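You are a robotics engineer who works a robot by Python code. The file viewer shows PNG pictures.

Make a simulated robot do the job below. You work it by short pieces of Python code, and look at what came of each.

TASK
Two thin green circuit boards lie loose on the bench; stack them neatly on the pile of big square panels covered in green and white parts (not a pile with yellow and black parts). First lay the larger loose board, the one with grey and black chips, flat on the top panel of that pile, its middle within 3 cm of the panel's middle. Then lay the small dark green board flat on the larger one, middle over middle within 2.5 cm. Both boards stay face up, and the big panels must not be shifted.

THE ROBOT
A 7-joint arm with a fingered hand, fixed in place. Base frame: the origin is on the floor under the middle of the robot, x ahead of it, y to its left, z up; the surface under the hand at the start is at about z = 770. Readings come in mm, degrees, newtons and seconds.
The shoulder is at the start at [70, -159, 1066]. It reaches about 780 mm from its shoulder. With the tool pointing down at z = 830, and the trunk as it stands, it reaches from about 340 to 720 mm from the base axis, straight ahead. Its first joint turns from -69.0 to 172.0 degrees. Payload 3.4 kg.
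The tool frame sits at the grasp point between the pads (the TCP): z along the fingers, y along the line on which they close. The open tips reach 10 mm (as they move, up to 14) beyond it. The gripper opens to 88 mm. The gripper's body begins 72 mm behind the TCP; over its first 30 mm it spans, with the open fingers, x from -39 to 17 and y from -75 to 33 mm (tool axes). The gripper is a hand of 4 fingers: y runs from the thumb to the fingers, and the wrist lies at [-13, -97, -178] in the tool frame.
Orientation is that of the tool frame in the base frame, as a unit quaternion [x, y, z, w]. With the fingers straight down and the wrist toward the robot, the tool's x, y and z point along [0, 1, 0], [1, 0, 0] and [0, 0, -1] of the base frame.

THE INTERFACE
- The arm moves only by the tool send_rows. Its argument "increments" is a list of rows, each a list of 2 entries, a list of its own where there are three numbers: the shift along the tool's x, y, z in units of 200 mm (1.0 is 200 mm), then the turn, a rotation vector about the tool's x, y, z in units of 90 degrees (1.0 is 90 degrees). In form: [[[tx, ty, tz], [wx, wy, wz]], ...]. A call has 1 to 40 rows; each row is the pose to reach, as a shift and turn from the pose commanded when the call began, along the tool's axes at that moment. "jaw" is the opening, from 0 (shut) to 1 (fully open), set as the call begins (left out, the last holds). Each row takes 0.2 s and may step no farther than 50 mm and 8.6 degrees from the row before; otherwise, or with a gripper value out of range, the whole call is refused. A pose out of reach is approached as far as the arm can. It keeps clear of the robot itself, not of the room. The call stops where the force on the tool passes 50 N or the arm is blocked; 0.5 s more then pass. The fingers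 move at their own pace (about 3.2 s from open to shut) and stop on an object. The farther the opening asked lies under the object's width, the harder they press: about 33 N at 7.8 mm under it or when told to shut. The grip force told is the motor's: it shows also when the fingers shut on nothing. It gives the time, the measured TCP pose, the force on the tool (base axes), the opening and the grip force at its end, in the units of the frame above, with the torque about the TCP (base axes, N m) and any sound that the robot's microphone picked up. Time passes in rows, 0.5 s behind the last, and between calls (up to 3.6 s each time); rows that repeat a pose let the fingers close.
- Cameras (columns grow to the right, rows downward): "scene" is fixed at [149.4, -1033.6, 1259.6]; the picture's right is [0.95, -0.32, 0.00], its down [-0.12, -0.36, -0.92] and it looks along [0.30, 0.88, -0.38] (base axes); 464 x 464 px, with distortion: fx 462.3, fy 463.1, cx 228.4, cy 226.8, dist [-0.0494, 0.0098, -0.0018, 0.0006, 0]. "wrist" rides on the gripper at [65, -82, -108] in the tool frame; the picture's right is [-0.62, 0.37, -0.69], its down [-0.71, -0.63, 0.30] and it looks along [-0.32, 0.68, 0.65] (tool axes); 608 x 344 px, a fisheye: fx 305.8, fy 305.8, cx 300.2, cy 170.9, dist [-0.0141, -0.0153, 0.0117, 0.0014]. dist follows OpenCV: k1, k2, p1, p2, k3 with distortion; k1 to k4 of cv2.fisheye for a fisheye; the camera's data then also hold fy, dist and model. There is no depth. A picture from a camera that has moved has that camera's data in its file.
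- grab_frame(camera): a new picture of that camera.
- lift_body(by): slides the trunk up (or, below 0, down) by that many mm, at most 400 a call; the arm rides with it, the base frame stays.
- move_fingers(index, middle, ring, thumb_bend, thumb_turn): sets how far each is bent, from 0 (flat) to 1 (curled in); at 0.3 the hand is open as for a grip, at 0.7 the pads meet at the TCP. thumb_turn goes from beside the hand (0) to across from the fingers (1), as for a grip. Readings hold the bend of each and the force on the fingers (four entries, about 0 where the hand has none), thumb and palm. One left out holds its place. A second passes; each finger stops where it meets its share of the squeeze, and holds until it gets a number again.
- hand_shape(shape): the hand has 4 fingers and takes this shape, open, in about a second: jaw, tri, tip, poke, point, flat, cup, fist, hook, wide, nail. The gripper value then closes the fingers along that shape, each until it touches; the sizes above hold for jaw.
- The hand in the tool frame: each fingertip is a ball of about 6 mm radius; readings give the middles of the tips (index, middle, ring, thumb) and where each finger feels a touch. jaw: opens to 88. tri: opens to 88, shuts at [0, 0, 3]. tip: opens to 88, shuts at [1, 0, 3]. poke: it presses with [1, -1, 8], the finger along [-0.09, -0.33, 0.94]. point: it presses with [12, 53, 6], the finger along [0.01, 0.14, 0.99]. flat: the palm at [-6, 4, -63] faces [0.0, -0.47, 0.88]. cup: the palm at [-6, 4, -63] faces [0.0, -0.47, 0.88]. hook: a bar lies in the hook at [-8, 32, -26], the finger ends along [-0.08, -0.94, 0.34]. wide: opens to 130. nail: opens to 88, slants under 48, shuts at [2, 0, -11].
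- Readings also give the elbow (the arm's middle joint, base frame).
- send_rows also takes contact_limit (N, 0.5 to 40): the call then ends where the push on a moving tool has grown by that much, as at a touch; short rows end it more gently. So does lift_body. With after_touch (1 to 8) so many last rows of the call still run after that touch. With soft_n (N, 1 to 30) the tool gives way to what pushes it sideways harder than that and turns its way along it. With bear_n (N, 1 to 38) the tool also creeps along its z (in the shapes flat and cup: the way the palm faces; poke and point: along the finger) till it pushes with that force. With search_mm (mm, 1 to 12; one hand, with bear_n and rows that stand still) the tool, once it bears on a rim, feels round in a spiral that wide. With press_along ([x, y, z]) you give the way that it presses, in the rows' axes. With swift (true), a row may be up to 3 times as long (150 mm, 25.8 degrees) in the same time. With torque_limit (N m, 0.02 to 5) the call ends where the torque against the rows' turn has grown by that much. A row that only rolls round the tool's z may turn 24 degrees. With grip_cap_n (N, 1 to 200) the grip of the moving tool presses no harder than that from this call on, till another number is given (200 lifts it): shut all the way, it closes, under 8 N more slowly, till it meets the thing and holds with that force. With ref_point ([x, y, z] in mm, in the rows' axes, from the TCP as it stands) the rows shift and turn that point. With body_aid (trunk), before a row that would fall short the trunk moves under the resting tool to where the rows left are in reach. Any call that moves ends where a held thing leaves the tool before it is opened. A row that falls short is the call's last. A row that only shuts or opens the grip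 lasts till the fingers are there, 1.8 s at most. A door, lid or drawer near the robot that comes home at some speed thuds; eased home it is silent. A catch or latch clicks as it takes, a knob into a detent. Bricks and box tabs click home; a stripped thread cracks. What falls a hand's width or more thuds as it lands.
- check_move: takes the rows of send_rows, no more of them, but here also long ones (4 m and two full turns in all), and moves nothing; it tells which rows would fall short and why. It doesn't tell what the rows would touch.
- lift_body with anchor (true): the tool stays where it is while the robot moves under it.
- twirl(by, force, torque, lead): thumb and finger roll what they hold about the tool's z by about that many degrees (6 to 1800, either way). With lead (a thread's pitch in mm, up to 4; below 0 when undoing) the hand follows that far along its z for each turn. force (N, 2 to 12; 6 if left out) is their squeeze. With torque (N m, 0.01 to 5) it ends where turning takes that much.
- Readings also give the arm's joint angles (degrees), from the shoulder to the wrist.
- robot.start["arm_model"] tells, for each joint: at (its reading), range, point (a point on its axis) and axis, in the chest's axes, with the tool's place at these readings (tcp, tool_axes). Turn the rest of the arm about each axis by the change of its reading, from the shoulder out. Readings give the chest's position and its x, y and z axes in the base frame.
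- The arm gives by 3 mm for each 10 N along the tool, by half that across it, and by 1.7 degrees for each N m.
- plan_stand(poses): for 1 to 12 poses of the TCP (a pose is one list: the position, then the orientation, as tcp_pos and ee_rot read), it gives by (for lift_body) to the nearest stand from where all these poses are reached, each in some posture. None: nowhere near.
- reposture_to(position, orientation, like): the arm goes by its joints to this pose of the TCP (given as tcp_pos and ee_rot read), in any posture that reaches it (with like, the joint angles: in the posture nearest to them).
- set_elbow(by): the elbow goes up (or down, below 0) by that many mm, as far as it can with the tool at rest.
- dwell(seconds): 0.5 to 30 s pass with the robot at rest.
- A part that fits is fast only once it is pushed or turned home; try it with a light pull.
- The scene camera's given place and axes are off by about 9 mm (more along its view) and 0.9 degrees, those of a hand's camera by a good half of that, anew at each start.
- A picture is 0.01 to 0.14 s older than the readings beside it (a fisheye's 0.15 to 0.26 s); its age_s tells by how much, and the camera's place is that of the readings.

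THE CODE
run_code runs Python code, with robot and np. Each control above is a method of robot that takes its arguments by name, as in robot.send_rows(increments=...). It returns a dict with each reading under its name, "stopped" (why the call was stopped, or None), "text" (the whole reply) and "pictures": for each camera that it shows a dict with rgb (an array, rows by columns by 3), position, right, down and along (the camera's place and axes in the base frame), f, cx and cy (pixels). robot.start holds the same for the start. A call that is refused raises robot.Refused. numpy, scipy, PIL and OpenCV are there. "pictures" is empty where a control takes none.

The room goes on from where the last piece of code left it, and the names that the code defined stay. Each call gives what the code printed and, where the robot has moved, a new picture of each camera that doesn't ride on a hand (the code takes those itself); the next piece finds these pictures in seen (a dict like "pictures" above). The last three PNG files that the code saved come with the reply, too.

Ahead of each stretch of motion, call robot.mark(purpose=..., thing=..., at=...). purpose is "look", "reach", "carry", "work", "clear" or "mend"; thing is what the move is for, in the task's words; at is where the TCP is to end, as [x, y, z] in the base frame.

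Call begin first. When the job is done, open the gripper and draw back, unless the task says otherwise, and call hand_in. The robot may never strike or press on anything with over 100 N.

Request:
begin()

```text
The code runs in /workdir/runs/start0.
time: 0.0
tcp_pos: [487.8, -252.3, 1159.3]
ee_rot: [0.707, 0.707, 0.001, 0.0]
contact_force: [-0.8, -0.3, -0.3]
ft_torque: [-0.01, -0.02, 0.0]
gripper_width: 88.0
grasp_force: 0.1
shape: jaw
bend: [0.3, 0.3, 0.3, 0.3, 0.97]
finger forces: [0.0, 0.1, 0.0, 0.1, 0.0, 0.1]
fingertips: [[4.7, 49.1, 2.2], [-8.8, 50.0, 2.9], [-22.9, 49.8, -0.8], [0.5, -50.6, 0.8]]
joint angles: [169.6, 49.6, 34.1, 93.5, -63.6, -69.7, 25.9]
elbow: [128.3, -364.8, 1251.1]
trunk travel left (down, up): [-689.0, 151.0]
chest position: [-0.1, -1.8, 1064.7]
chest axes: [[1.0, 0.0, -0.0003], [0.0, 1.0, 0.0015], [0.0003, -0.0015, 1.0]]
at 0 s; pictures: scene
```

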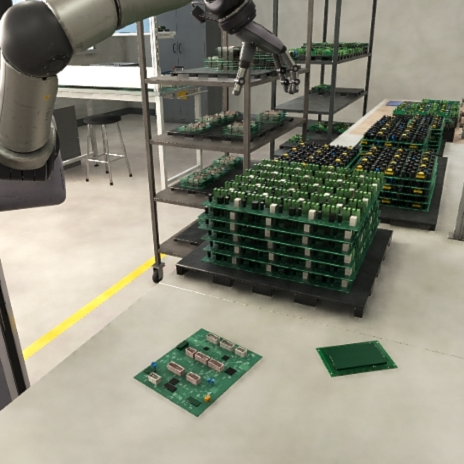

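```python
from PIL import Image
import cv2, json
print({k:v for k,v in robot.start.items() if k not in('pictures','text')})
s=robot.grab_frame(camera='scene'); w=robot.grab_frame(camera='wrist')
print(s['text']); print(w['text'])
S0=s['pictures']['scene']; W0=w['pictures']['wrist']
print({k:v for k,v in S0.items() if k!='rgb'}); print({k:v for k,v in W0.items() if k!='rgb'})
Image.fromarray(S0['rgb']).resize((1392,1392),Image.LANCZOS).save('s0.png')
Image.fromarray(W0['rgb']).resize((1824,1032),Image.LANCZOS).save('w0.png')
```

```text
{'stopped': None, 'time': 0.0, 'tcp_pos': [487.8, -252.3, 1159.3], 'ee_rot': [0.707, 0.707, 0.001, 0.0], 'contact_force': [-0.8, -0.3, -0.3], 'ft_torque': [-0.01, -0.02, 0.0], 'gripper_width': 88.0, 'grasp_force': 0.1, 'shape': 'jaw', 'bend': [0.3, 0.3, 0.3, 0.3, 0.97], 'finger forces': [0.0, 0.1, 0.0, 0.1, 0.0, 0.1], 'fingertips': [[4.7, 49.1, 2.2], [-8.8, 50.0, 2.9], [-22.9, 49.8, -0.8], [0.5, -50.6, 0.8]], 'joint angles': [169.6, 49.6, 34.1, 93.5, -63.6, -69.7, 25.9], 'elbow': [128.3, -364.8, 1251.1], 'trunk travel left (down, up)': [-689.0, 151.0], 'chest position': [-0.1, -1.8, 1064.7], 'chest axes': [[1.0, 0.0, -0.0003], [0.0, 1.0, 0.0015], [0.0003, -0.0015, 1.0]], 'arm_model': {'at': [169.58, 49.6, 34.13, 93.52, -63.55, -69.72, 25.89], 'range': [[-66.0, 170.0], [-23.0, 147.0], [-147.0, 147.0], [2.0, 144.0], [-164.0, 164.0], [-115.0, 115.0], [-172.0, 172.0]], 'point': [[69.7, -90.6, 0.4], [69.7, -157.2, 0.5], [79.5, -221.0, 54.1], [127.9, -359.6, 186.9], [215.4, -342.3, 227.1], [390.7, -260.7, 272.9], [423.9, -260.8, 229.0]], 'axis': [[0.0, -1.0, 0.0015], [0.9836, -0.0003, -0.1805], [0.117, -0.7606, 0.6386], [-0.438, 0.5375, 0.7205], [0.8824, 0.4101, 0.2305], [0.3487, -0.8991, 0.2647], [0.6021, -0.0015, -0.7984]], 'slides': [False,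 False, False, False, False, False, False], 'tcp': [487.7, -248.5, 95.1], 'tool_axes': [[0.0, 1.0, -0.0019], [1.0, 0.0, 0.0003], [0.0003, -0.0019, -1.0]]}}
taken
taken
{'position': array([  149.4, -1033.6,  1259.6]), 'right': array([ 0.9469, -0.3216,  0.    ]), 'down': array([-0.1228, -0.3617, -0.9242]), 'along': array([ 0.2972,  0.8751, -0.382 ]), 'f': 462.3, 'cx': 228.4, 'cy': 226.8, 'fy': 463.1, 'dist': array([-0.0494,  0.0098, -0.0018,  0.0006,  0.    ]), 'model': 'radial', 'age_s': 0.052}
{'position': array([ 406.9, -186.5, 1268.5]), 'right': array([ 0.3691, -0.6199,  0.6925]), 'down': array([-0.6292, -0.715 , -0.3048]), 'along': array([ 0.6841, -0.3232, -0.654 ]), 'f': 305.8, 'cx': 300.2, 'cy': 170.9, 'fy': 305.8, 'dist': array([-0.0141, -0.0153,  0.0117,  0.0014]), 'model': 'fisheye', 'age_s': 0.189}
at 0 s; pictures: s0.png, w0.png
```

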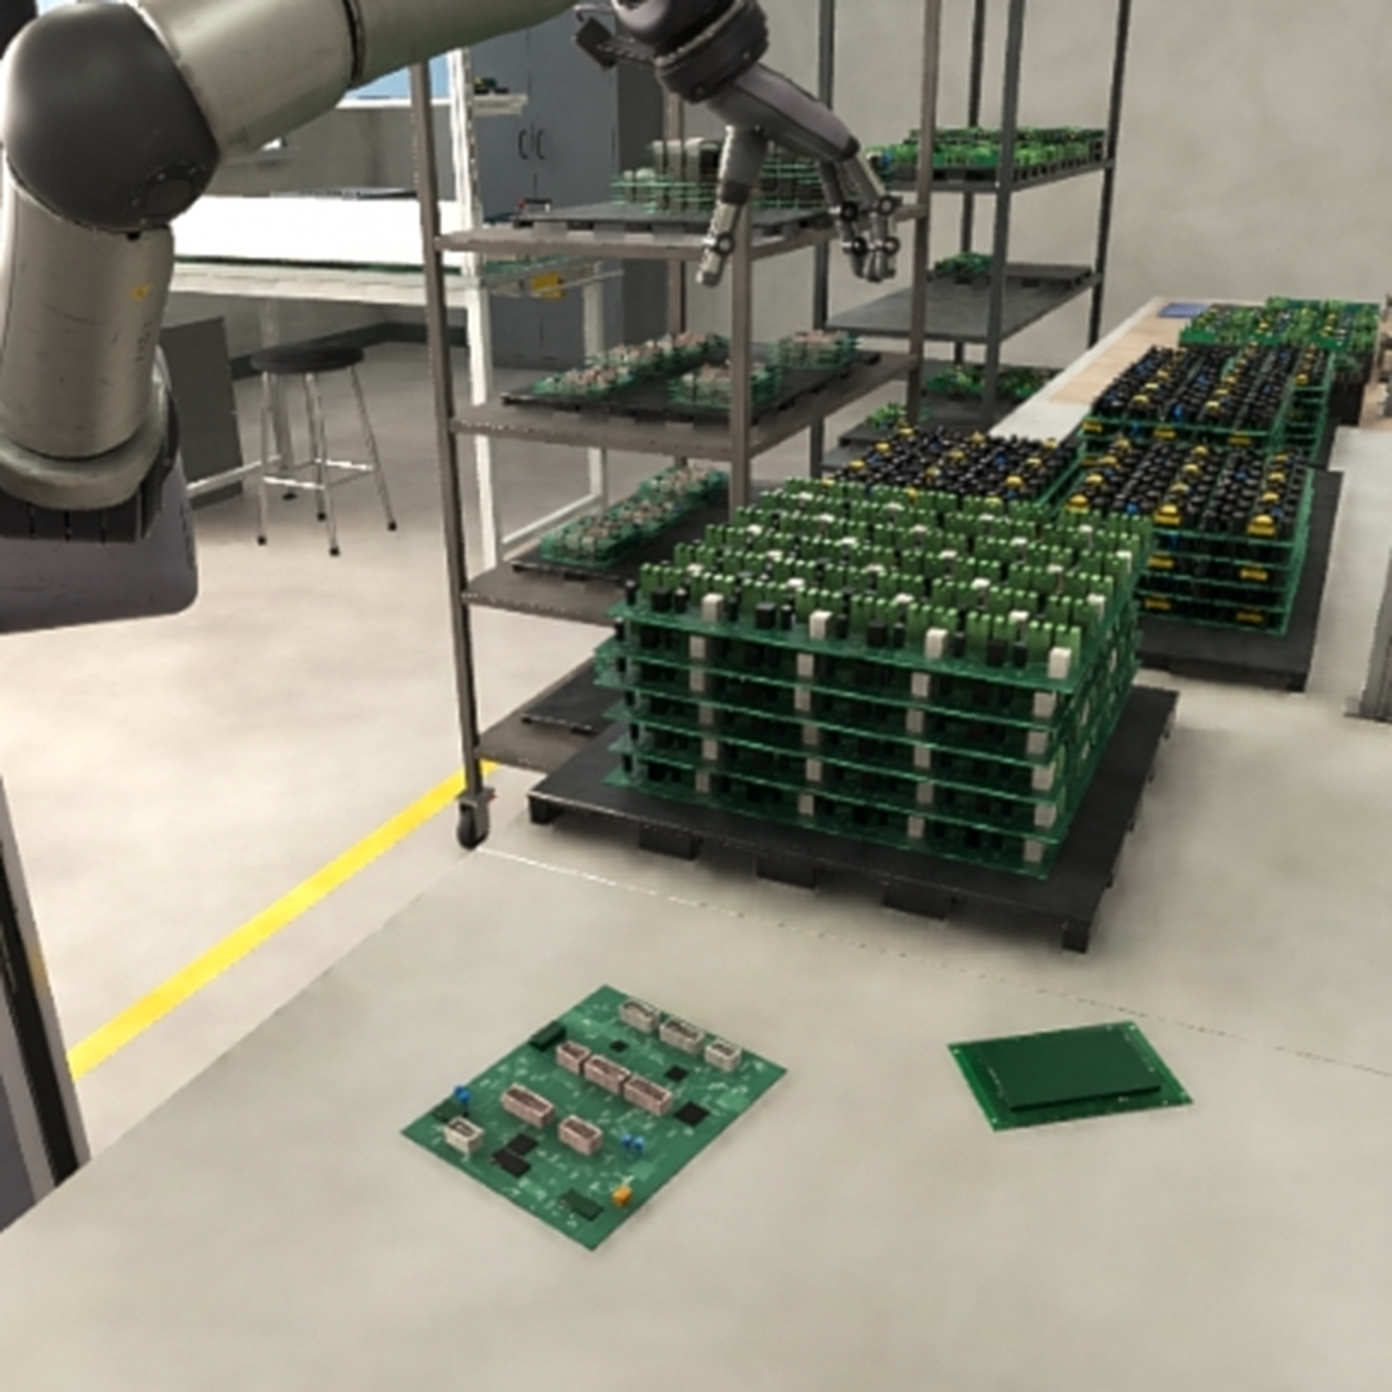

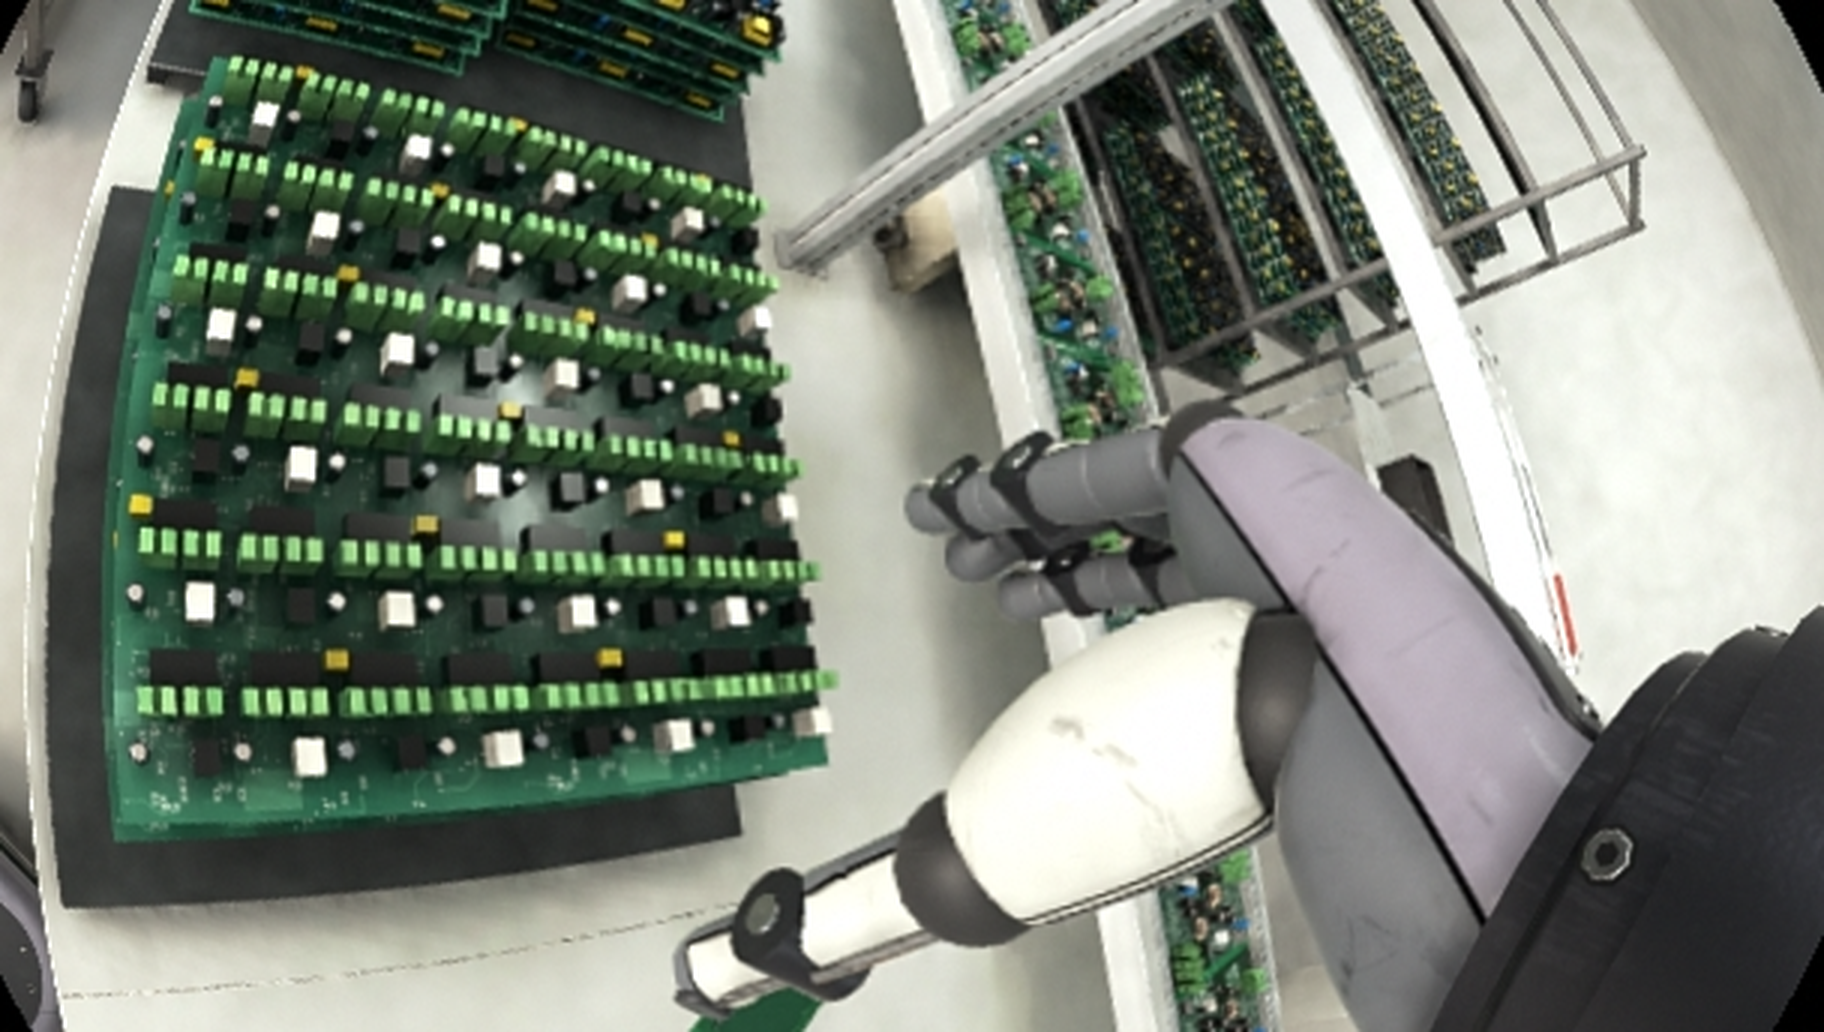

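```python
from scipy.spatial.transform import Rotation as Rot, Slerp
def Kmat(P): return np.array([[P['f'],0,P['cx']],[0,P.get('fy',P['f']),P['cy']],[0,0,1.]])
def Rc(P): return np.stack([P['right'],P['down'],P['along']],1)
def ray(P,uv):
    uv=np.array(uv,float).reshape(-1,1,2)
    if P['model']=='fisheye': n=cv2.fisheye.undistortPoints(uv,Kmat(P),np.array(P['dist'],float))
    else: n=cv2.undistortPoints(uv,Kmat(P),np.array(P['dist'],float))
    n=n.reshape(-1,2); d=np.c_[n,np.ones(len(n))]@Rc(P).T
    return d/np.linalg.norm(d,axis=1)[:,None]
def onz(P,uv,z):
    d=ray(P,uv); p=np.array(P['position']); return p+d*((z-p[2])/d[:,2])[:,None]
def proj(P,X):
    X=np.array(X,float).reshape(-1,3); c=(X-P['position'])@Rc(P)
    if P['model']=='fisheye': u,_=cv2.fisheye.projectPoints(c.reshape(-1,1,3),np.zeros(3),np.zeros(3),Kmat(P),np.array(P['dist'],float))
    else: u,_=cv2.projectPoints(c,np.zeros(3),np.zeros(3),Kmat(P),np.array(P['dist'],float))
    return u.reshape(-1,2)
def tri(obs):
    A=np.zeros((3,3));b=np.zeros(3);L=[]
    for P,uv in obs:
        d=ray(P,uv)[0];M=np.eye(3)-np.outer(d,d);A+=M;b+=M@P['position'];L.append((M,P['position']))
    X=np.linalg.solve(A,b); return X,[round(float(np.linalg.norm(M@(X-p))),1) for M,p in L]
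def crop(P,x0,y0,x1,y1,k,name,pts=None,grid=10):
    im=cv2.resize(np.ascontiguousarray(P['rgb'][y0:y1,x0:x1]),None,fx=k,fy=k,interpolation=cv2.INTER_CUBIC)
    if grid:
        for x in range((x0//grid+1)*grid,x1,grid):
            X=int((x-x0+.5)*k); cv2.line(im,(X,0),(X,8),(255,0,0),1); cv2.putText(im,str(x),(X-12,20),0,.4,(255,0,0),1)
        for y in range((y0//grid+1)*grid,y1,grid):
            Y=int((y-y0+.5)*k); cv2.line(im,(0,Y),(8,Y),(255,0,0),1); cv2.putText(im,str(y),(10,Y+4),0,.4,(255,0,0),1)
    if pts is not None:
        for u,v in pts: cv2.circle(im,(int((u-x0+.5)*k),int((v-y0+.5)*k)),4,(255,0,255),1)
    Image.fromarray(im).save(name)
np.set_printoptions(precision=1,suppress=True)
f3=lambda p:(np.array(p,float)+.5)/3-.5
big=f3([[606,984],[788,1071],[592,1250],[401,1132]]); sm=f3([[947,1045],[1135,1020],[1195,1103],[996,1131]])
for q in(big,sm):
    X=onz(S0,q,772);print(X,X.mean(0),np.linalg.norm(X-np.roll(X,1,0),axis=1))
print(tri([(S0,f3([608,612])),(W0,f3([118,822]))]))
print(tri([(S0,f3([1075,683])),(W0,f3([828,764]))]))
print(tri([(S0,f3([528,795])),(W0,f3([62,907]))]))
print(tri([(S0,f3([1092,922])),(W0,f3([742,835]))]))
crop(S0,120,315,275,425,9,'a.png');crop(S0,305,325,410,390,12,'b.png');crop(S0,165,140,405,325,6,'c.png')
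```

```text
[[ 329.2 -353.5  772. ]
 [ 401.6 -465.   772. ]
 [ 265.1 -556.7  772. ]
 [ 192.5 -447.1  772. ]] [ 297.1 -455.6  772. ] [165.7 133.  164.5 131.4]
[[ 495.4 -473.1  772. ]
 [ 610.2 -488.6  772. ]
 [ 596.5 -561.8  772. ]
 [ 484.7 -545.5  772. ]] [ 546.7 -517.3  772. ] [ 73.3 115.8  74.4 112.9]
(array([ 388.4, -166.3,  939.8]), [1.1, 1.1])
(array([ 610. , -385. ,  939.9]), [5.7, 5.7])
(array([ 329. , -160.5,  805.9]), [2.4, 2.4])
(array([ 609.2, -434.1,  804.7]), [3.4, 3.4])
at 0 s; pictures: a.png, b.png, c.png
```

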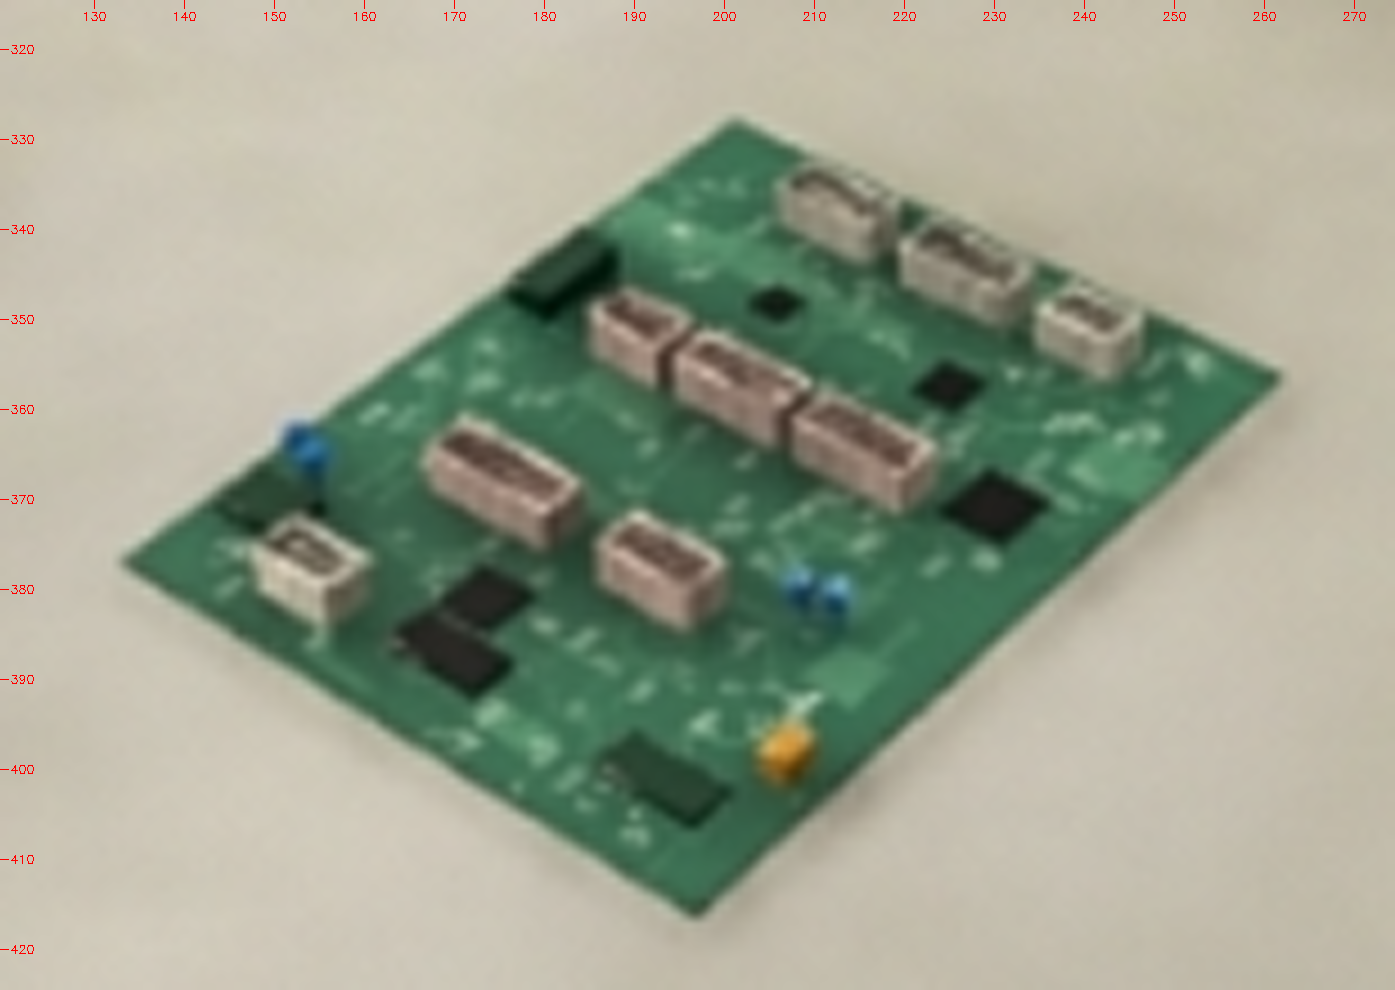

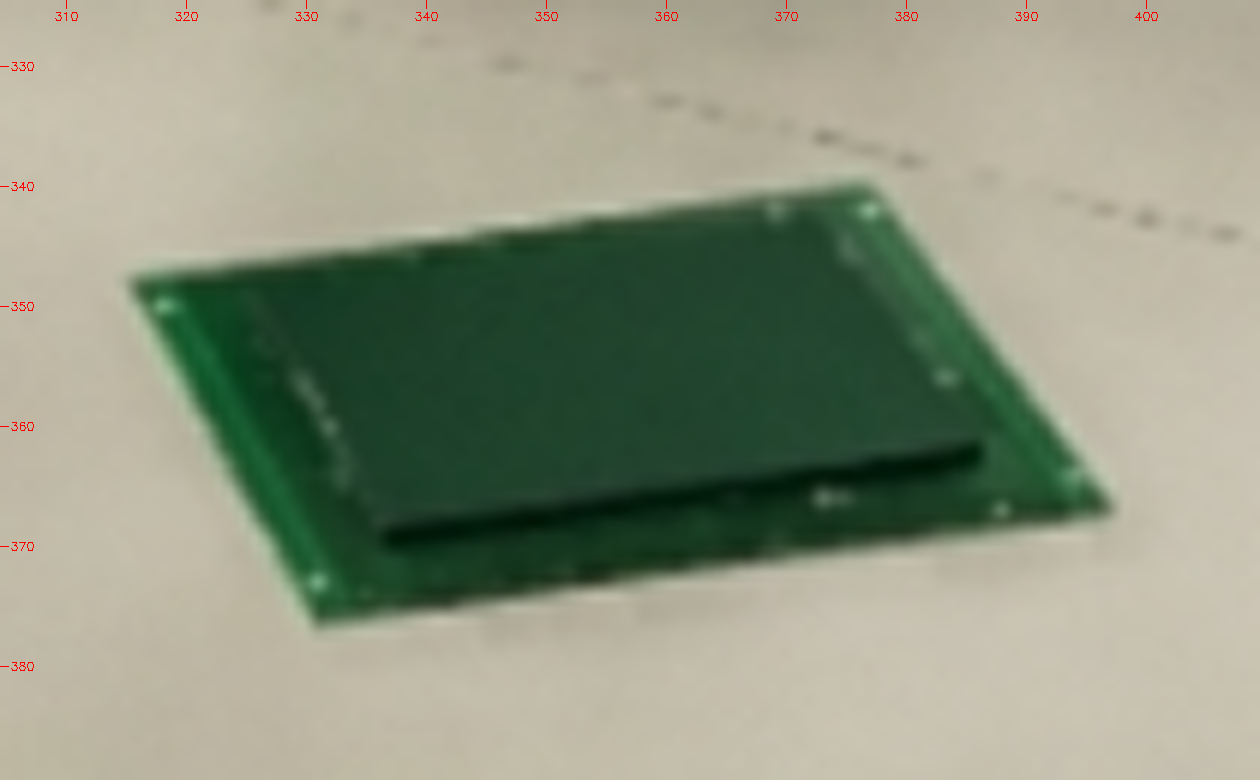

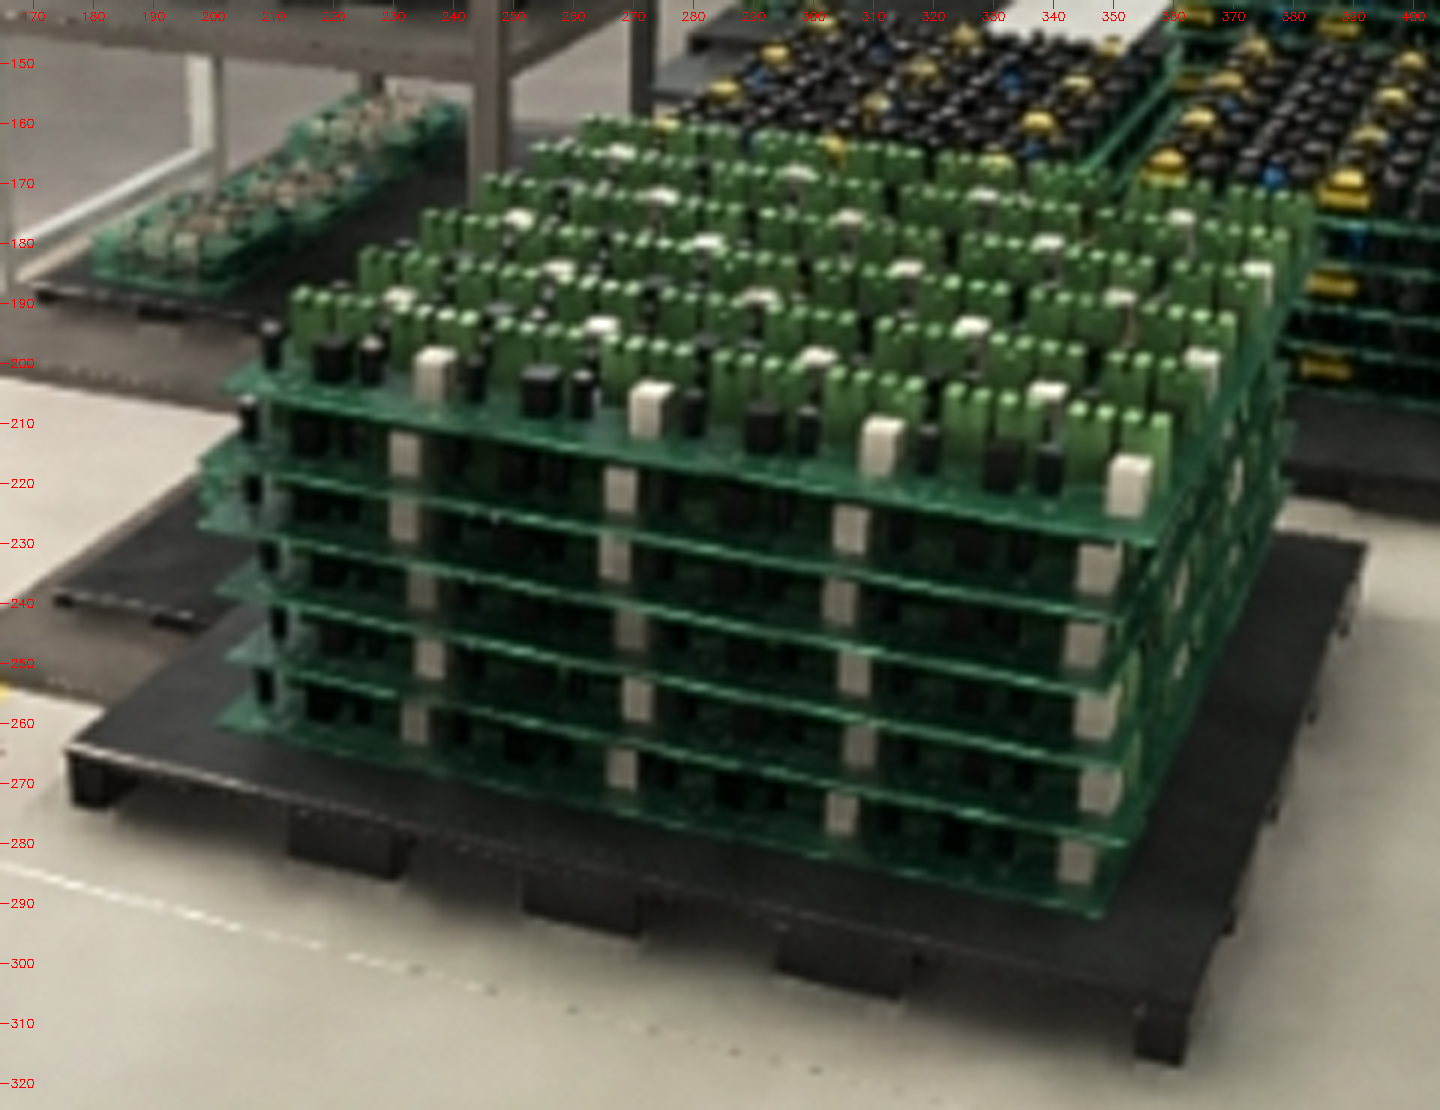

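```python
def c2p(p,x0,y0,k): return (np.array(p,float)+.5)/k-.5+[x0,y0]
bigc=c2p([[736,117],[1286,376],[696,919],[120,562]],120,315,9)
X=onz(S0,bigc,775);C=X.mean(0);u=(X[0]-X[3]+X[1]-X[2]);u/=np.linalg.norm(u);v=np.array([-u[1],u[0],0])
print(X,C,np.degrees(np.arctan2(u[1],u[0])))
tops={'mid':[[675,355],[712,328],[812,378],[778,408]],'midR':[[793,418],[830,390],[938,447],[900,478]],'midL':[[590,308],[625,285],[692,322],[660,348]],'nearL':[[424,450],[465,416],[585,482],[545,512]],'nearR':[[596,540],[638,510],[727,560],[686,595]]}
for k,p in tops.items():
    Y=onz(S0,c2p(p,120,315,9),785)-C;print(k,(Y@u),(Y@v))
# height of connector
b=onz(S0,c2p([[686,632]],120,315,9),775)[0]
for h in(6,8,10,12):print(h,(proj(S0,b+[0,0,h])-[120,315]+.5)*9)
print('edge',onz(S0,f3([[0,1232],[480,850]]),770))
def pose(r): return np.array(r['tcp_pos'],float),Rot.from_quat(r['ee_rot'])
def tips(r):
    p,R=pose(r);return p+R.apply(np.array(r['fingertips']))
T=tips(robot.start)
crop(S0,215,40,320,110,12,'a.png',proj(S0,T));crop(W0,200,120,420,344,6,'b.png',proj(W0,T))
def Rdown(h):
    a=np.radians(h);y=np.array([np.cos(a),np.sin(a),0]);z=np.array([0,0,-1.]);return Rot.from_matrix(np.stack([np.cross(y,z),y,z],1))
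for nm,ps in {'big':[([305,-450,785],34)],'pile':[([615,-158,975],45)],'both':[([305,-450,785],34),([615,-158,975],45),([615,-158,1050],45)],'sm82':[([547,-517,780],82)],'sm-98':[([547,-517,780],-98)],'p-45':[([608,-165,980],-45)],'p135':[([608,-165,980],135)],'smboth':[([547,-517,780],-98),([608,-165,980],-45),([608,-165,1050],-45)]}.items():
    print(nm,robot.plan_stand(poses=[list(p)+list(Rdown(h).as_quat()) for p,h in ps])['text'])
```

```text
[[ 327.6 -357.1  775. ]
 [ 400.5 -467.8  775. ]
 [ 264.1 -560.2  775. ]
 [ 191.6 -450.5  775. ]] [ 295.9 -458.9  775. ] 34.28948002201078
mid [ 9.4 19.4 19.3  9.2] [18.1 17.8 -5.7 -6.1]
midR [ 8.7 18.6 17.8  7.4] [-10.  -10.3 -35.1 -34.9]
midL [10.3 19.3 18.5  9.3] [39.4 38.8 21.8 21.5]
nearL [-37.  -25.9 -26.3 -36.2] [35.8 36.4  7.8  8. ]
nearR [-36.2 -26.2 -26.7 -37.4] [ -3.7  -4.3 -24.5 -24.7]
6 [[685.5 604.4]]
8 [[685.1 595. ]]
10 [[684.7 585.6]]
12 [[684.4 576.1]]
edge [[  -0.3 -457.2  770. ]
 [ 289.1 -163.3  770. ]]
big by: 0.0
pile by: 100.0
both by: 100.0
sm82 by: None
sm-98 by: -100.0
p-45 by: 100.0
p135 by: None
smboth by: -100.0
at 0 s; pictures: scene, a.png, b.png
```

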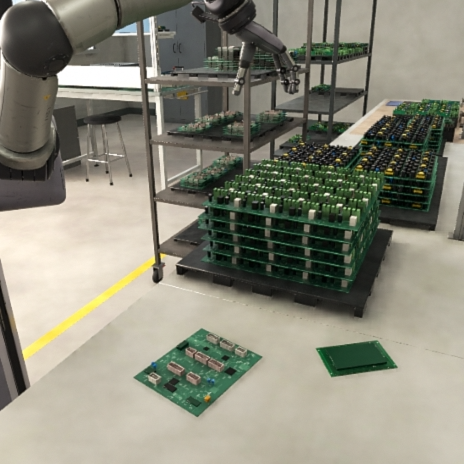

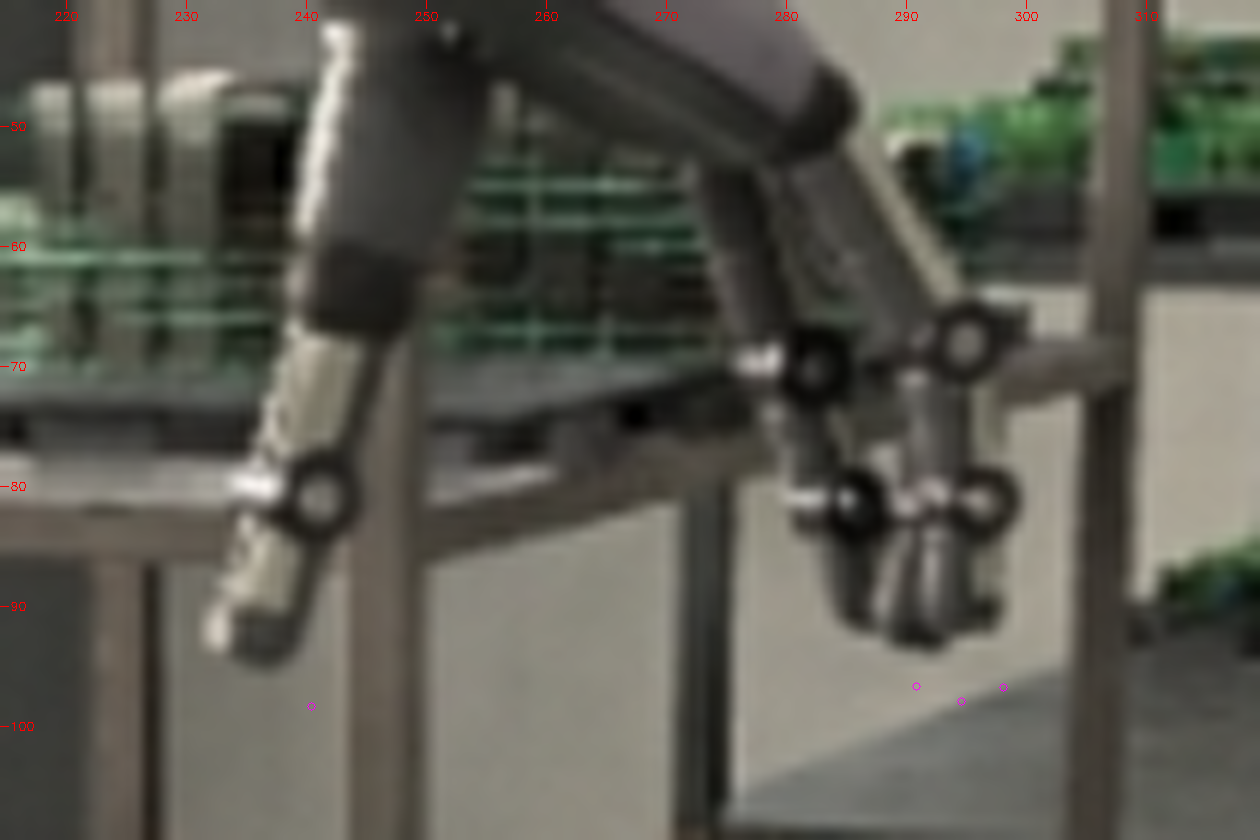

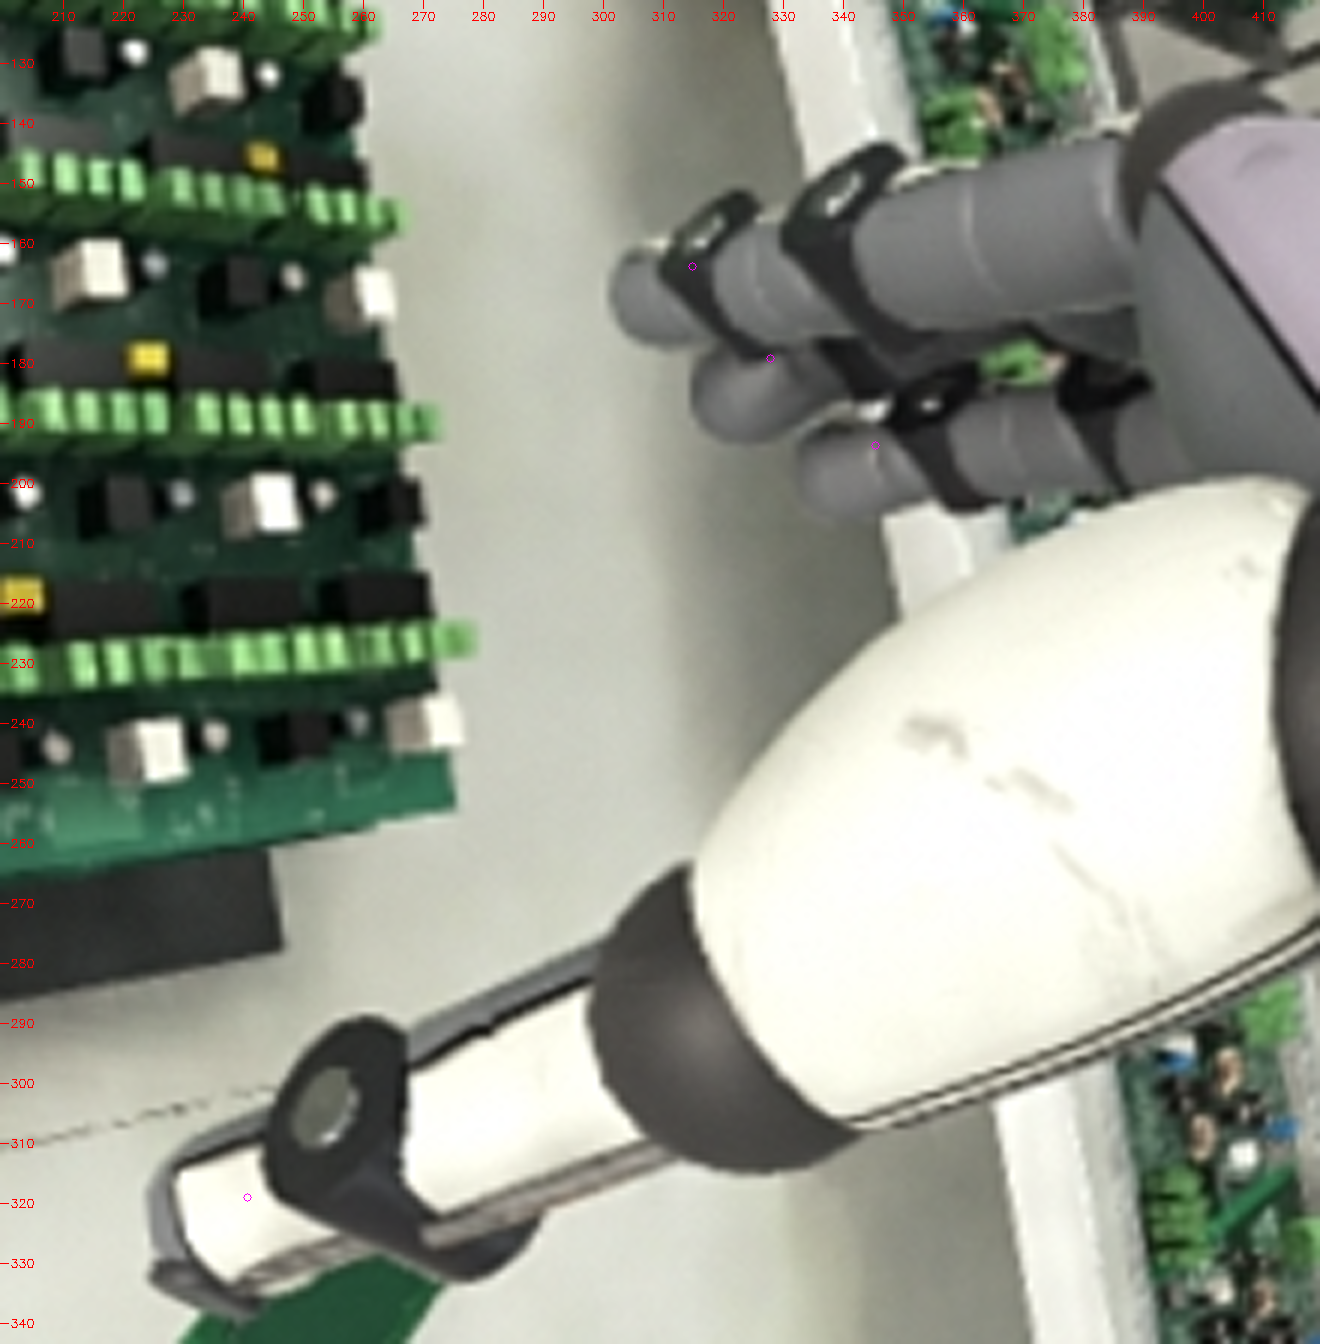

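```python
from scipy.optimize import least_squares
def corr(P,x):
    # x: 6 params in the camera's own axes
    Q=dict(P);R0=Rc(P);R=R0@Rot.from_rotvec(np.radians(x[3:6])).as_matrix()
    Q['position']=np.array(P['position'])+R0@x[:3];Q['right'],Q['down'],Q['along']=R.T;return Q
known=[];obs=[];zpri={}
T=tips(robot.start)
for t,uv in zip(T,[(287,89),(290.7,90.3),(294.4,89.1),(236.3,91.6)]):known.append((S0,t,uv,0.8))
for t,uv,sg in zip(T,[(310.5,168.5),(324,184.5),(341.5,198.5),(238,323.5)],[1,1,1,2]):known.append((W0,t,uv,sg))
def add(n,P,uv,sg=0.7):obs.append((n,P,np.array(uv,float).ravel(),sg))
cS=lambda p:c2p(p,165,140,6)
add('pA',S0,cS([222,384]));add('pA',W0,f3([116,822]),1.2)
add('pB',S0,cS([1160,541]));add('pB',W0,c2p([457,809],200,120,6))
add('tA',S0,cS([64,748]));add('tA',W0,f3([62,907]))
add('tB',S0,cS([1190,1008]));add('tB',W0,c2p([284,949],200,120,6))
for i,(a,b) in enumerate([([436,354],[310,755]),([652,388],[506,747]),([884,424],[679,735]),([1131,461],[818,720])]):
    add('w%d'%i,S0,cS(a));add('w%d'%i,W0,f3(b))
for i in range(4):add('B%d'%i,S0,bigc[i],0.5);zpri['B%d'%i]=(775,5)
smc=c2p([[128,278],[872,182],[1118,513],[316,630]],305,325,12)
for i in range(4):add('s%d'%i,S0,smc[i],0.5);zpri['s%d'%i]=(775,5)
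cal=np.zeros(12)
def CP(P,c=None):
    c=cal if c is None else c
    return corr(P,c[6:12] if P['model']=='fisheye' else c[:6])
def bundle(extra=None,verbose=True):
    global cal,PT
    names=sorted({o[0] for o in obs});x0=[cal]
    for n in names:
        o=[(CP(a[1]),a[2]) for a in obs if a[0]==n]
        x0.append(tri(o)[0] if len(o)>1 else onz(o[0][0],o[0][1],zpri[n][0])[0])
    def res(x):
        c=x[:12];pt=dict(zip(names,x[12:].reshape(-1,3)));cache={}
        def g(P):
            if id(P) not in cache:cache[id(P)]=CP(P,c)
            return cache[id(P)]
        r=[c/np.array([5,5,8,.55,.55,.55,3,3,4,.35,.35,.35])]
        for P,t,uv,sg in known:r.append((proj(g(P),t)[0]-uv)/sg)
        for n,P,uv,sg in obs:r.append((proj(g(P),pt[n])[0]-uv)/sg)
        for n,(z,sg) in zpri.items():r.append([(pt[n][2]-z)/sg])
        if extra:r.append(extra(pt))
        return np.concatenate(r)
    o=least_squares(res,np.concatenate(x0),loss='soft_l1',f_scale=2);cal=o.x[:12];PT=dict(zip(names,o.x[12:].reshape(-1,3)))
    if verbose:
        print('cal',np.round(cal,2).tolist(),'cost',o.cost)
        for n in names:print(n,PT[n],[round(float(np.linalg.norm(proj(CP(a[1]),PT[n])[0]-a[2])),1) for a in obs if a[0]==n])
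def ex(pt):
    r=[]
    for grp in(['B0','B1','B2','B3'],['s0','s1','s2','s3'],['w0','w1','w2','w3'],['pA','pB'],['tA','tB']):
        z=np.array([pt[n][2] for n in grp]);r+=list((z-z.mean())/.3)
    return np.array(r)
bundle(ex)
def rows_to(p0,R0,poses):
    return [[list(R0.inv().apply(np.array(p)-p0)/200),list((R0.inv()*R).as_rotvec(degrees=True)/90)] for p,R in poses]
p0,R0=pose(robot.start)
path=[([400,-400,1080],Rdown(20)),([305,-465,900],Rdown(34)),([305,-465,785],Rdown(34)),([305,-465,1000],Rdown(34)),([615,-160,1000],Rdown(45)),([615,-160,960],Rdown(45))]
print(robot.check_move(increments=rows_to(p0,R0,path))['text'])
```

```text
cal [2.03, 2.89, 2.51, -0.6, 0.25, 0.41, 1.6, -2.74, -1.4, 0.09, 0.22, 0.03] cost 4.907690024268215
B0 [ 326.6 -376.5  775. ] [0.0]
B1 [ 397.4 -484.8  775. ] [0.0]
B2 [ 263.6 -572.7  775. ] [0.0]
B3 [ 193.1 -464.8  775. ] [0.0]
pA [ 391.7 -164.5  925.6] [0.5, 0.8]
pB [ 617.8 -392.1  925.6] [0.5, 0.4]
s0 [ 487.9 -494.   775. ] [0.0]
s1 [ 597.  -511.1  775. ] [0.0]
s2 [ 584.8 -581.4  775. ] [0.0]
s3 [ 475.7 -564.8  775. ] [0.0]
tA [ 331.7 -159.5  792.2] [0.2, 0.2]
tB [ 615.3 -439.7  792.1] [0.5, 0.5]
w0 [ 458.6 -202.2  941.1] [0.5, 0.3]
w1 [ 512.9 -256.7  941. ] [0.1, 0.0]
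w2 [ 567.7 -312.2  941. ] [0.1, 0.1]
w3 [ 622.5 -366.6  941. ] [0.5, 0.4]
every row is in reach
fingertips at the last pose, as now bent (base frame): [[646.0, -121.0, 959.0], [657.0, -130.0, 958.0], [667.0, -140.0, 961.0], [580.0, -194.0, 960.0]]
at 0 s; pictures: scene
```

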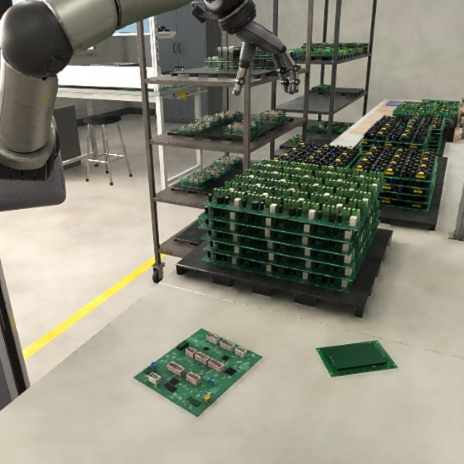

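```python
from scipy.interpolate import CubicSpline
last=robot.start
cmd_p,cmd_R=pose(robot.start)
def show(r):
    print({k:r.get(k) for k in('stopped','time','tcp_pos','ee_rot','contact_force','ft_torque','gripper_width','grasp_force','finger forces','fingertips','joint angles','elbow','chest position')})
    p,R=pose(r);y=R.apply([0,1,0]);print('heading',round(np.degrees(np.arctan2(y[1],y[0])),1),'z',np.round(R.apply([0,0,1]),3).tolist())
def plan(way,step=32,rstep=6,ease=True,nmin=2):
    P=[cmd_p]+[np.array(p,float) for p,_ in way];Rs=[cmd_R]+[R for _,R in way]
    d=[max(np.linalg.norm(P[i+1]-P[i])/step,np.degrees((Rs[i].inv()*Rs[i+1]).magnitude())/rstep,1e-3) for i in range(len(way))]
    t=np.r_[0,np.cumsum(d)];sl=Slerp(t,Rot.concatenate(Rs));P=np.array(P)
    n=max(nmin,int(np.ceil(t[-1]))+(3 if ease else 0))
    w=np.minimum(1,np.minimum(np.arange(1,n+1),np.arange(n,0,-1))/4) if ease else np.ones(n)
    s=np.cumsum(w)/w.sum()*t[-1]
    f=lambda a:np.array([np.interp(a,t,P[:,k]) for k in range(3)])
    out=[]
    for a in s:
        a=min(a,t[-1]);h=min(1.2,a,t[-1]-a)
        out.append((f(a+np.linspace(-h,h,9)).mean(1),sl(a)))
    return out
def send(poses,**kw):
    global last,cmd_p,cmd_R
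    r=robot.send_rows(increments=rows_to(cmd_p,cmd_R,poses),**kw);last=r
    if r['stopped']: cmd_p,cmd_R=pose(r)
    else: cmd_p,cmd_R=np.array(poses[-1][0],float),poses[-1][1]
    show(r);return r
def pics():
    return robot.grab_frame(camera='scene')['pictures']['scene'],robot.grab_frame(camera='wrist')['pictures']['wrist']
robot.mark(purpose='reach',thing='larger loose board',at=[304,-463,786])
r=robot.hand_shape(shape='tri');print(r['text'])
r=send(plan([([304,-463,880],Rdown(33.4))]),jaw=0.32)
print(r['text'])
R1=r;S1,W1=pics()
Image.fromarray(W1['rgb']).resize((1824,1032),Image.LANCZOS).save('w0.png')
```

```text
time: 0.9
tcp_pos: [487.4, -252.2, 1159.7]
ee_rot: [0.707, 0.707, 0.001, 0.0]
contact_force: [-0.2, 0.6, -0.3]
ft_torque: [0.0, 0.04, 0.01]
gripper_width: 86.4
grasp_force: 0.1
shape: tri
bend: [0.31, 0.3, 0.92, 0.3, 0.97]
finger forces: [0.1, 0.0, 0.0, 0.1, 0.1, 0.0]
fingertips: [[7.0, 49.3, 1.8], [-7.8, 49.9, 3.1], [-20.7, -6.0, -41.8], [0.5, -50.6, 0.8]]
joint angles: [169.6, 49.6, 34.1, 93.5, -63.5, -69.8, 25.9]
elbow: [128.3, -364.8, 1251.1]
trunk travel left (down, up): [-689.0, 151.0]
chest position: [-0.1, -1.8, 1064.7]
chest axes: [[1.0, 0.0, -0.0002], [0.0, 1.0, 0.0015], [0.0002, -0.0015, 1.0]]
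{'stopped': None, 'time': 5.2, 'tcp_pos': [303.2, -462.1, 880.9], 'ee_rot': [0.476, 0.879, 0.001, 0.002], 'contact_force': [0.3, 0.4, 0.3], 'ft_torque': [-0.01, 0.03, 0.0], 'gripper_width': 27.1, 'grasp_force': 0.1, 'finger forces': [0.0, 0.0, 0.0, 0.0, 0.0, 0.1], 'fingertips': [[6.8, 19.7, 3.1], [-6.4, 20.2, 3.2], [-20.5, -5.6, -47.1], [-0.7, -19.9, 3.0]], 'joint angles': [142.9, 126.8, 65.9, 103.9, -85.6, -92.4, -47.7], 'elbow': [-9.5, -398.0, 943.8], 'chest position': [-1.4, -1.2, 1066.6]}
heading 33.1 z [0.004, -0.0, -1.0]
time: 5.2
tcp_pos: [303.2, -462.1, 880.9]
ee_rot: [0.476, 0.879, 0.001, 0.002]
contact_force: [0.3, 0.4, 0.3]
ft_torque: [-0.01, 0.03, 0.0]
gripper_width: 27.1
grasp_force: 0.1
shape: tri
bend: [0.57, 0.57, 0.95, 0.58, 1.0]
finger forces: [0.0, 0.0, 0.0, 0.0, 0.0, 0.1]
fingertips: [[6.8, 19.7, 3.1], [-6.4, 20.2, 3.2], [-20.5, -5.6, -47.1], [-0.7, -19.9, 3.0]]
joint angles: [142.9, 126.8, 65.9, 103.9, -85.6, -92.4, -47.7]
elbow: [-9.5, -398.0, 943.8]
joints allow a turn about the tool's z of: [140.0, -80.0]
trunk travel left (down, up): [-689.0, 151.0]
chest position: [-1.4, -1.2, 1066.6]
chest axes: [[1.0, 0.0, 0.0004], [0.0, 1.0, 0.002], [-0.0004, -0.002, 1.0]]
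at 5 s; pictures: scene, w0.png
```

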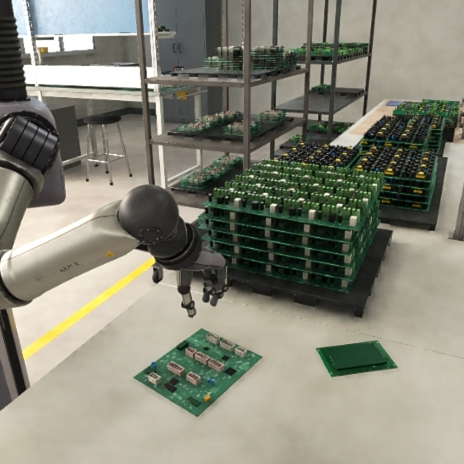

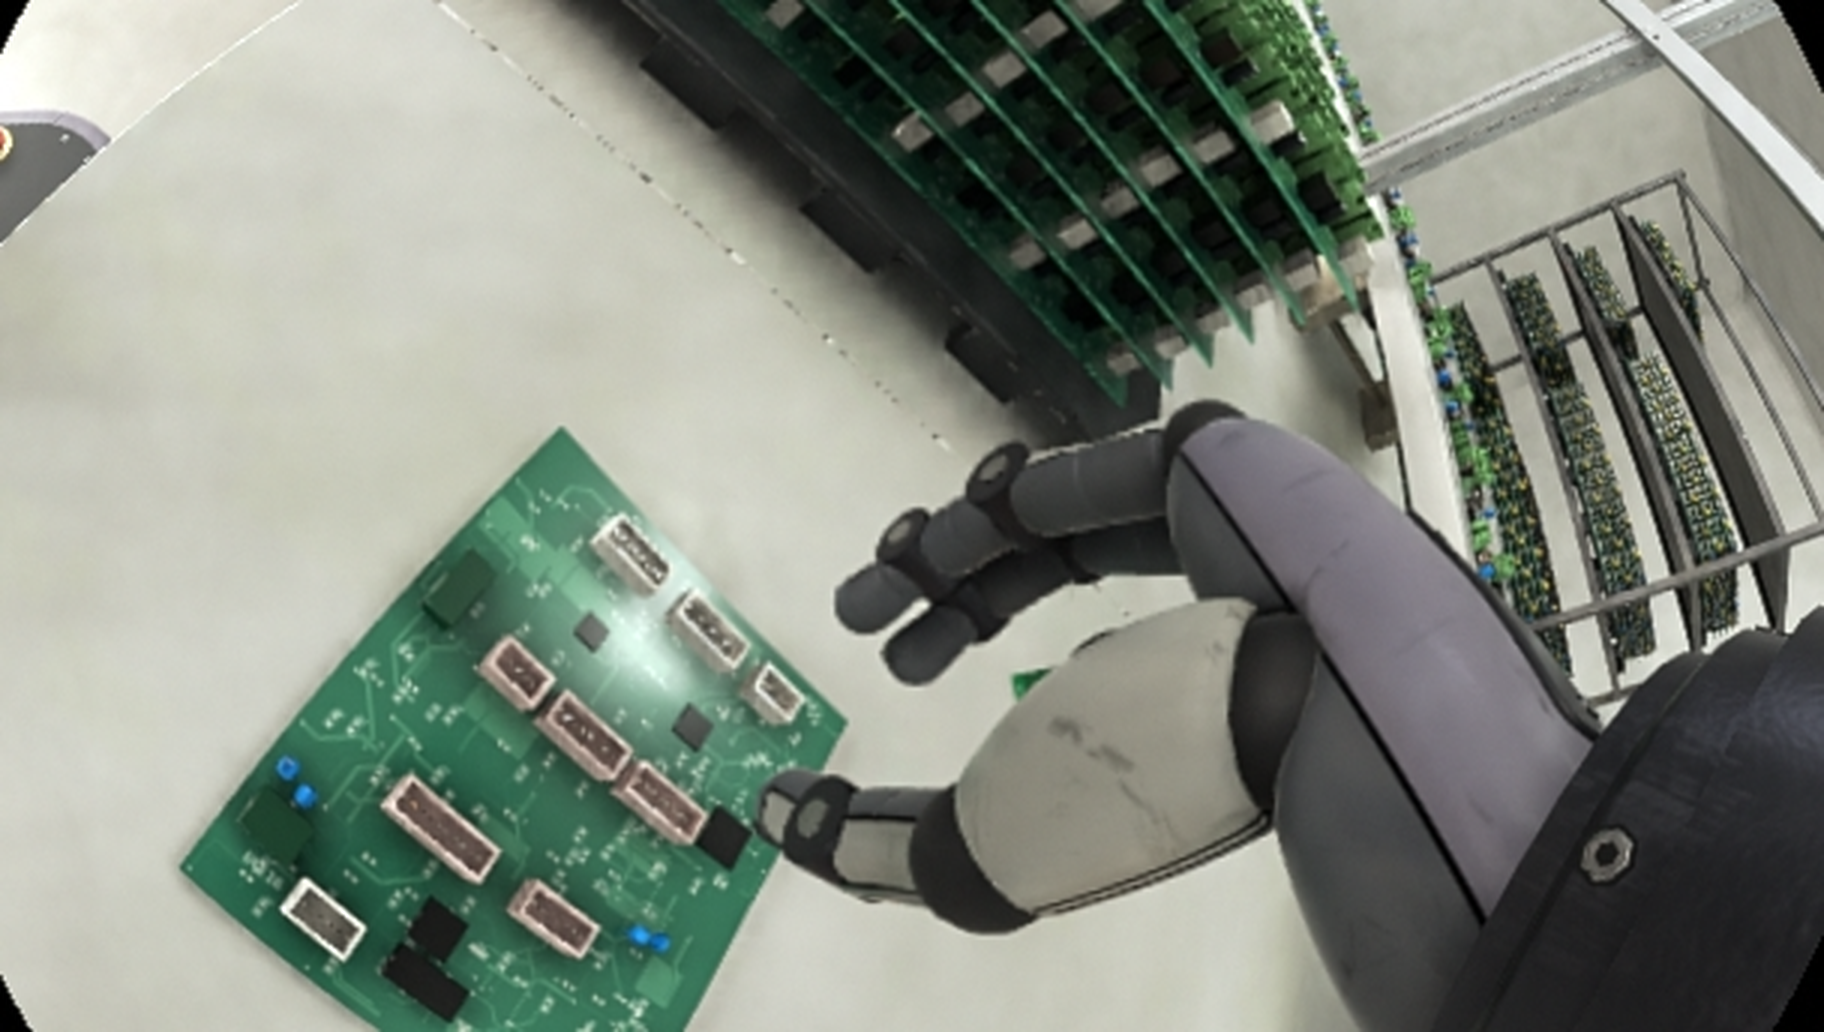

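```python
T=tips(R1)
crop(W1,145,130,335,300,7,'a.png',proj(CP(W1),T));crop(S1,165,270,240,335,14,'b.png',proj(CP(S1),T));crop(W1,50,240,215,335,8,'c.png')
```

```text
at 5 s; pictures: a.png, b.png, c.png
```

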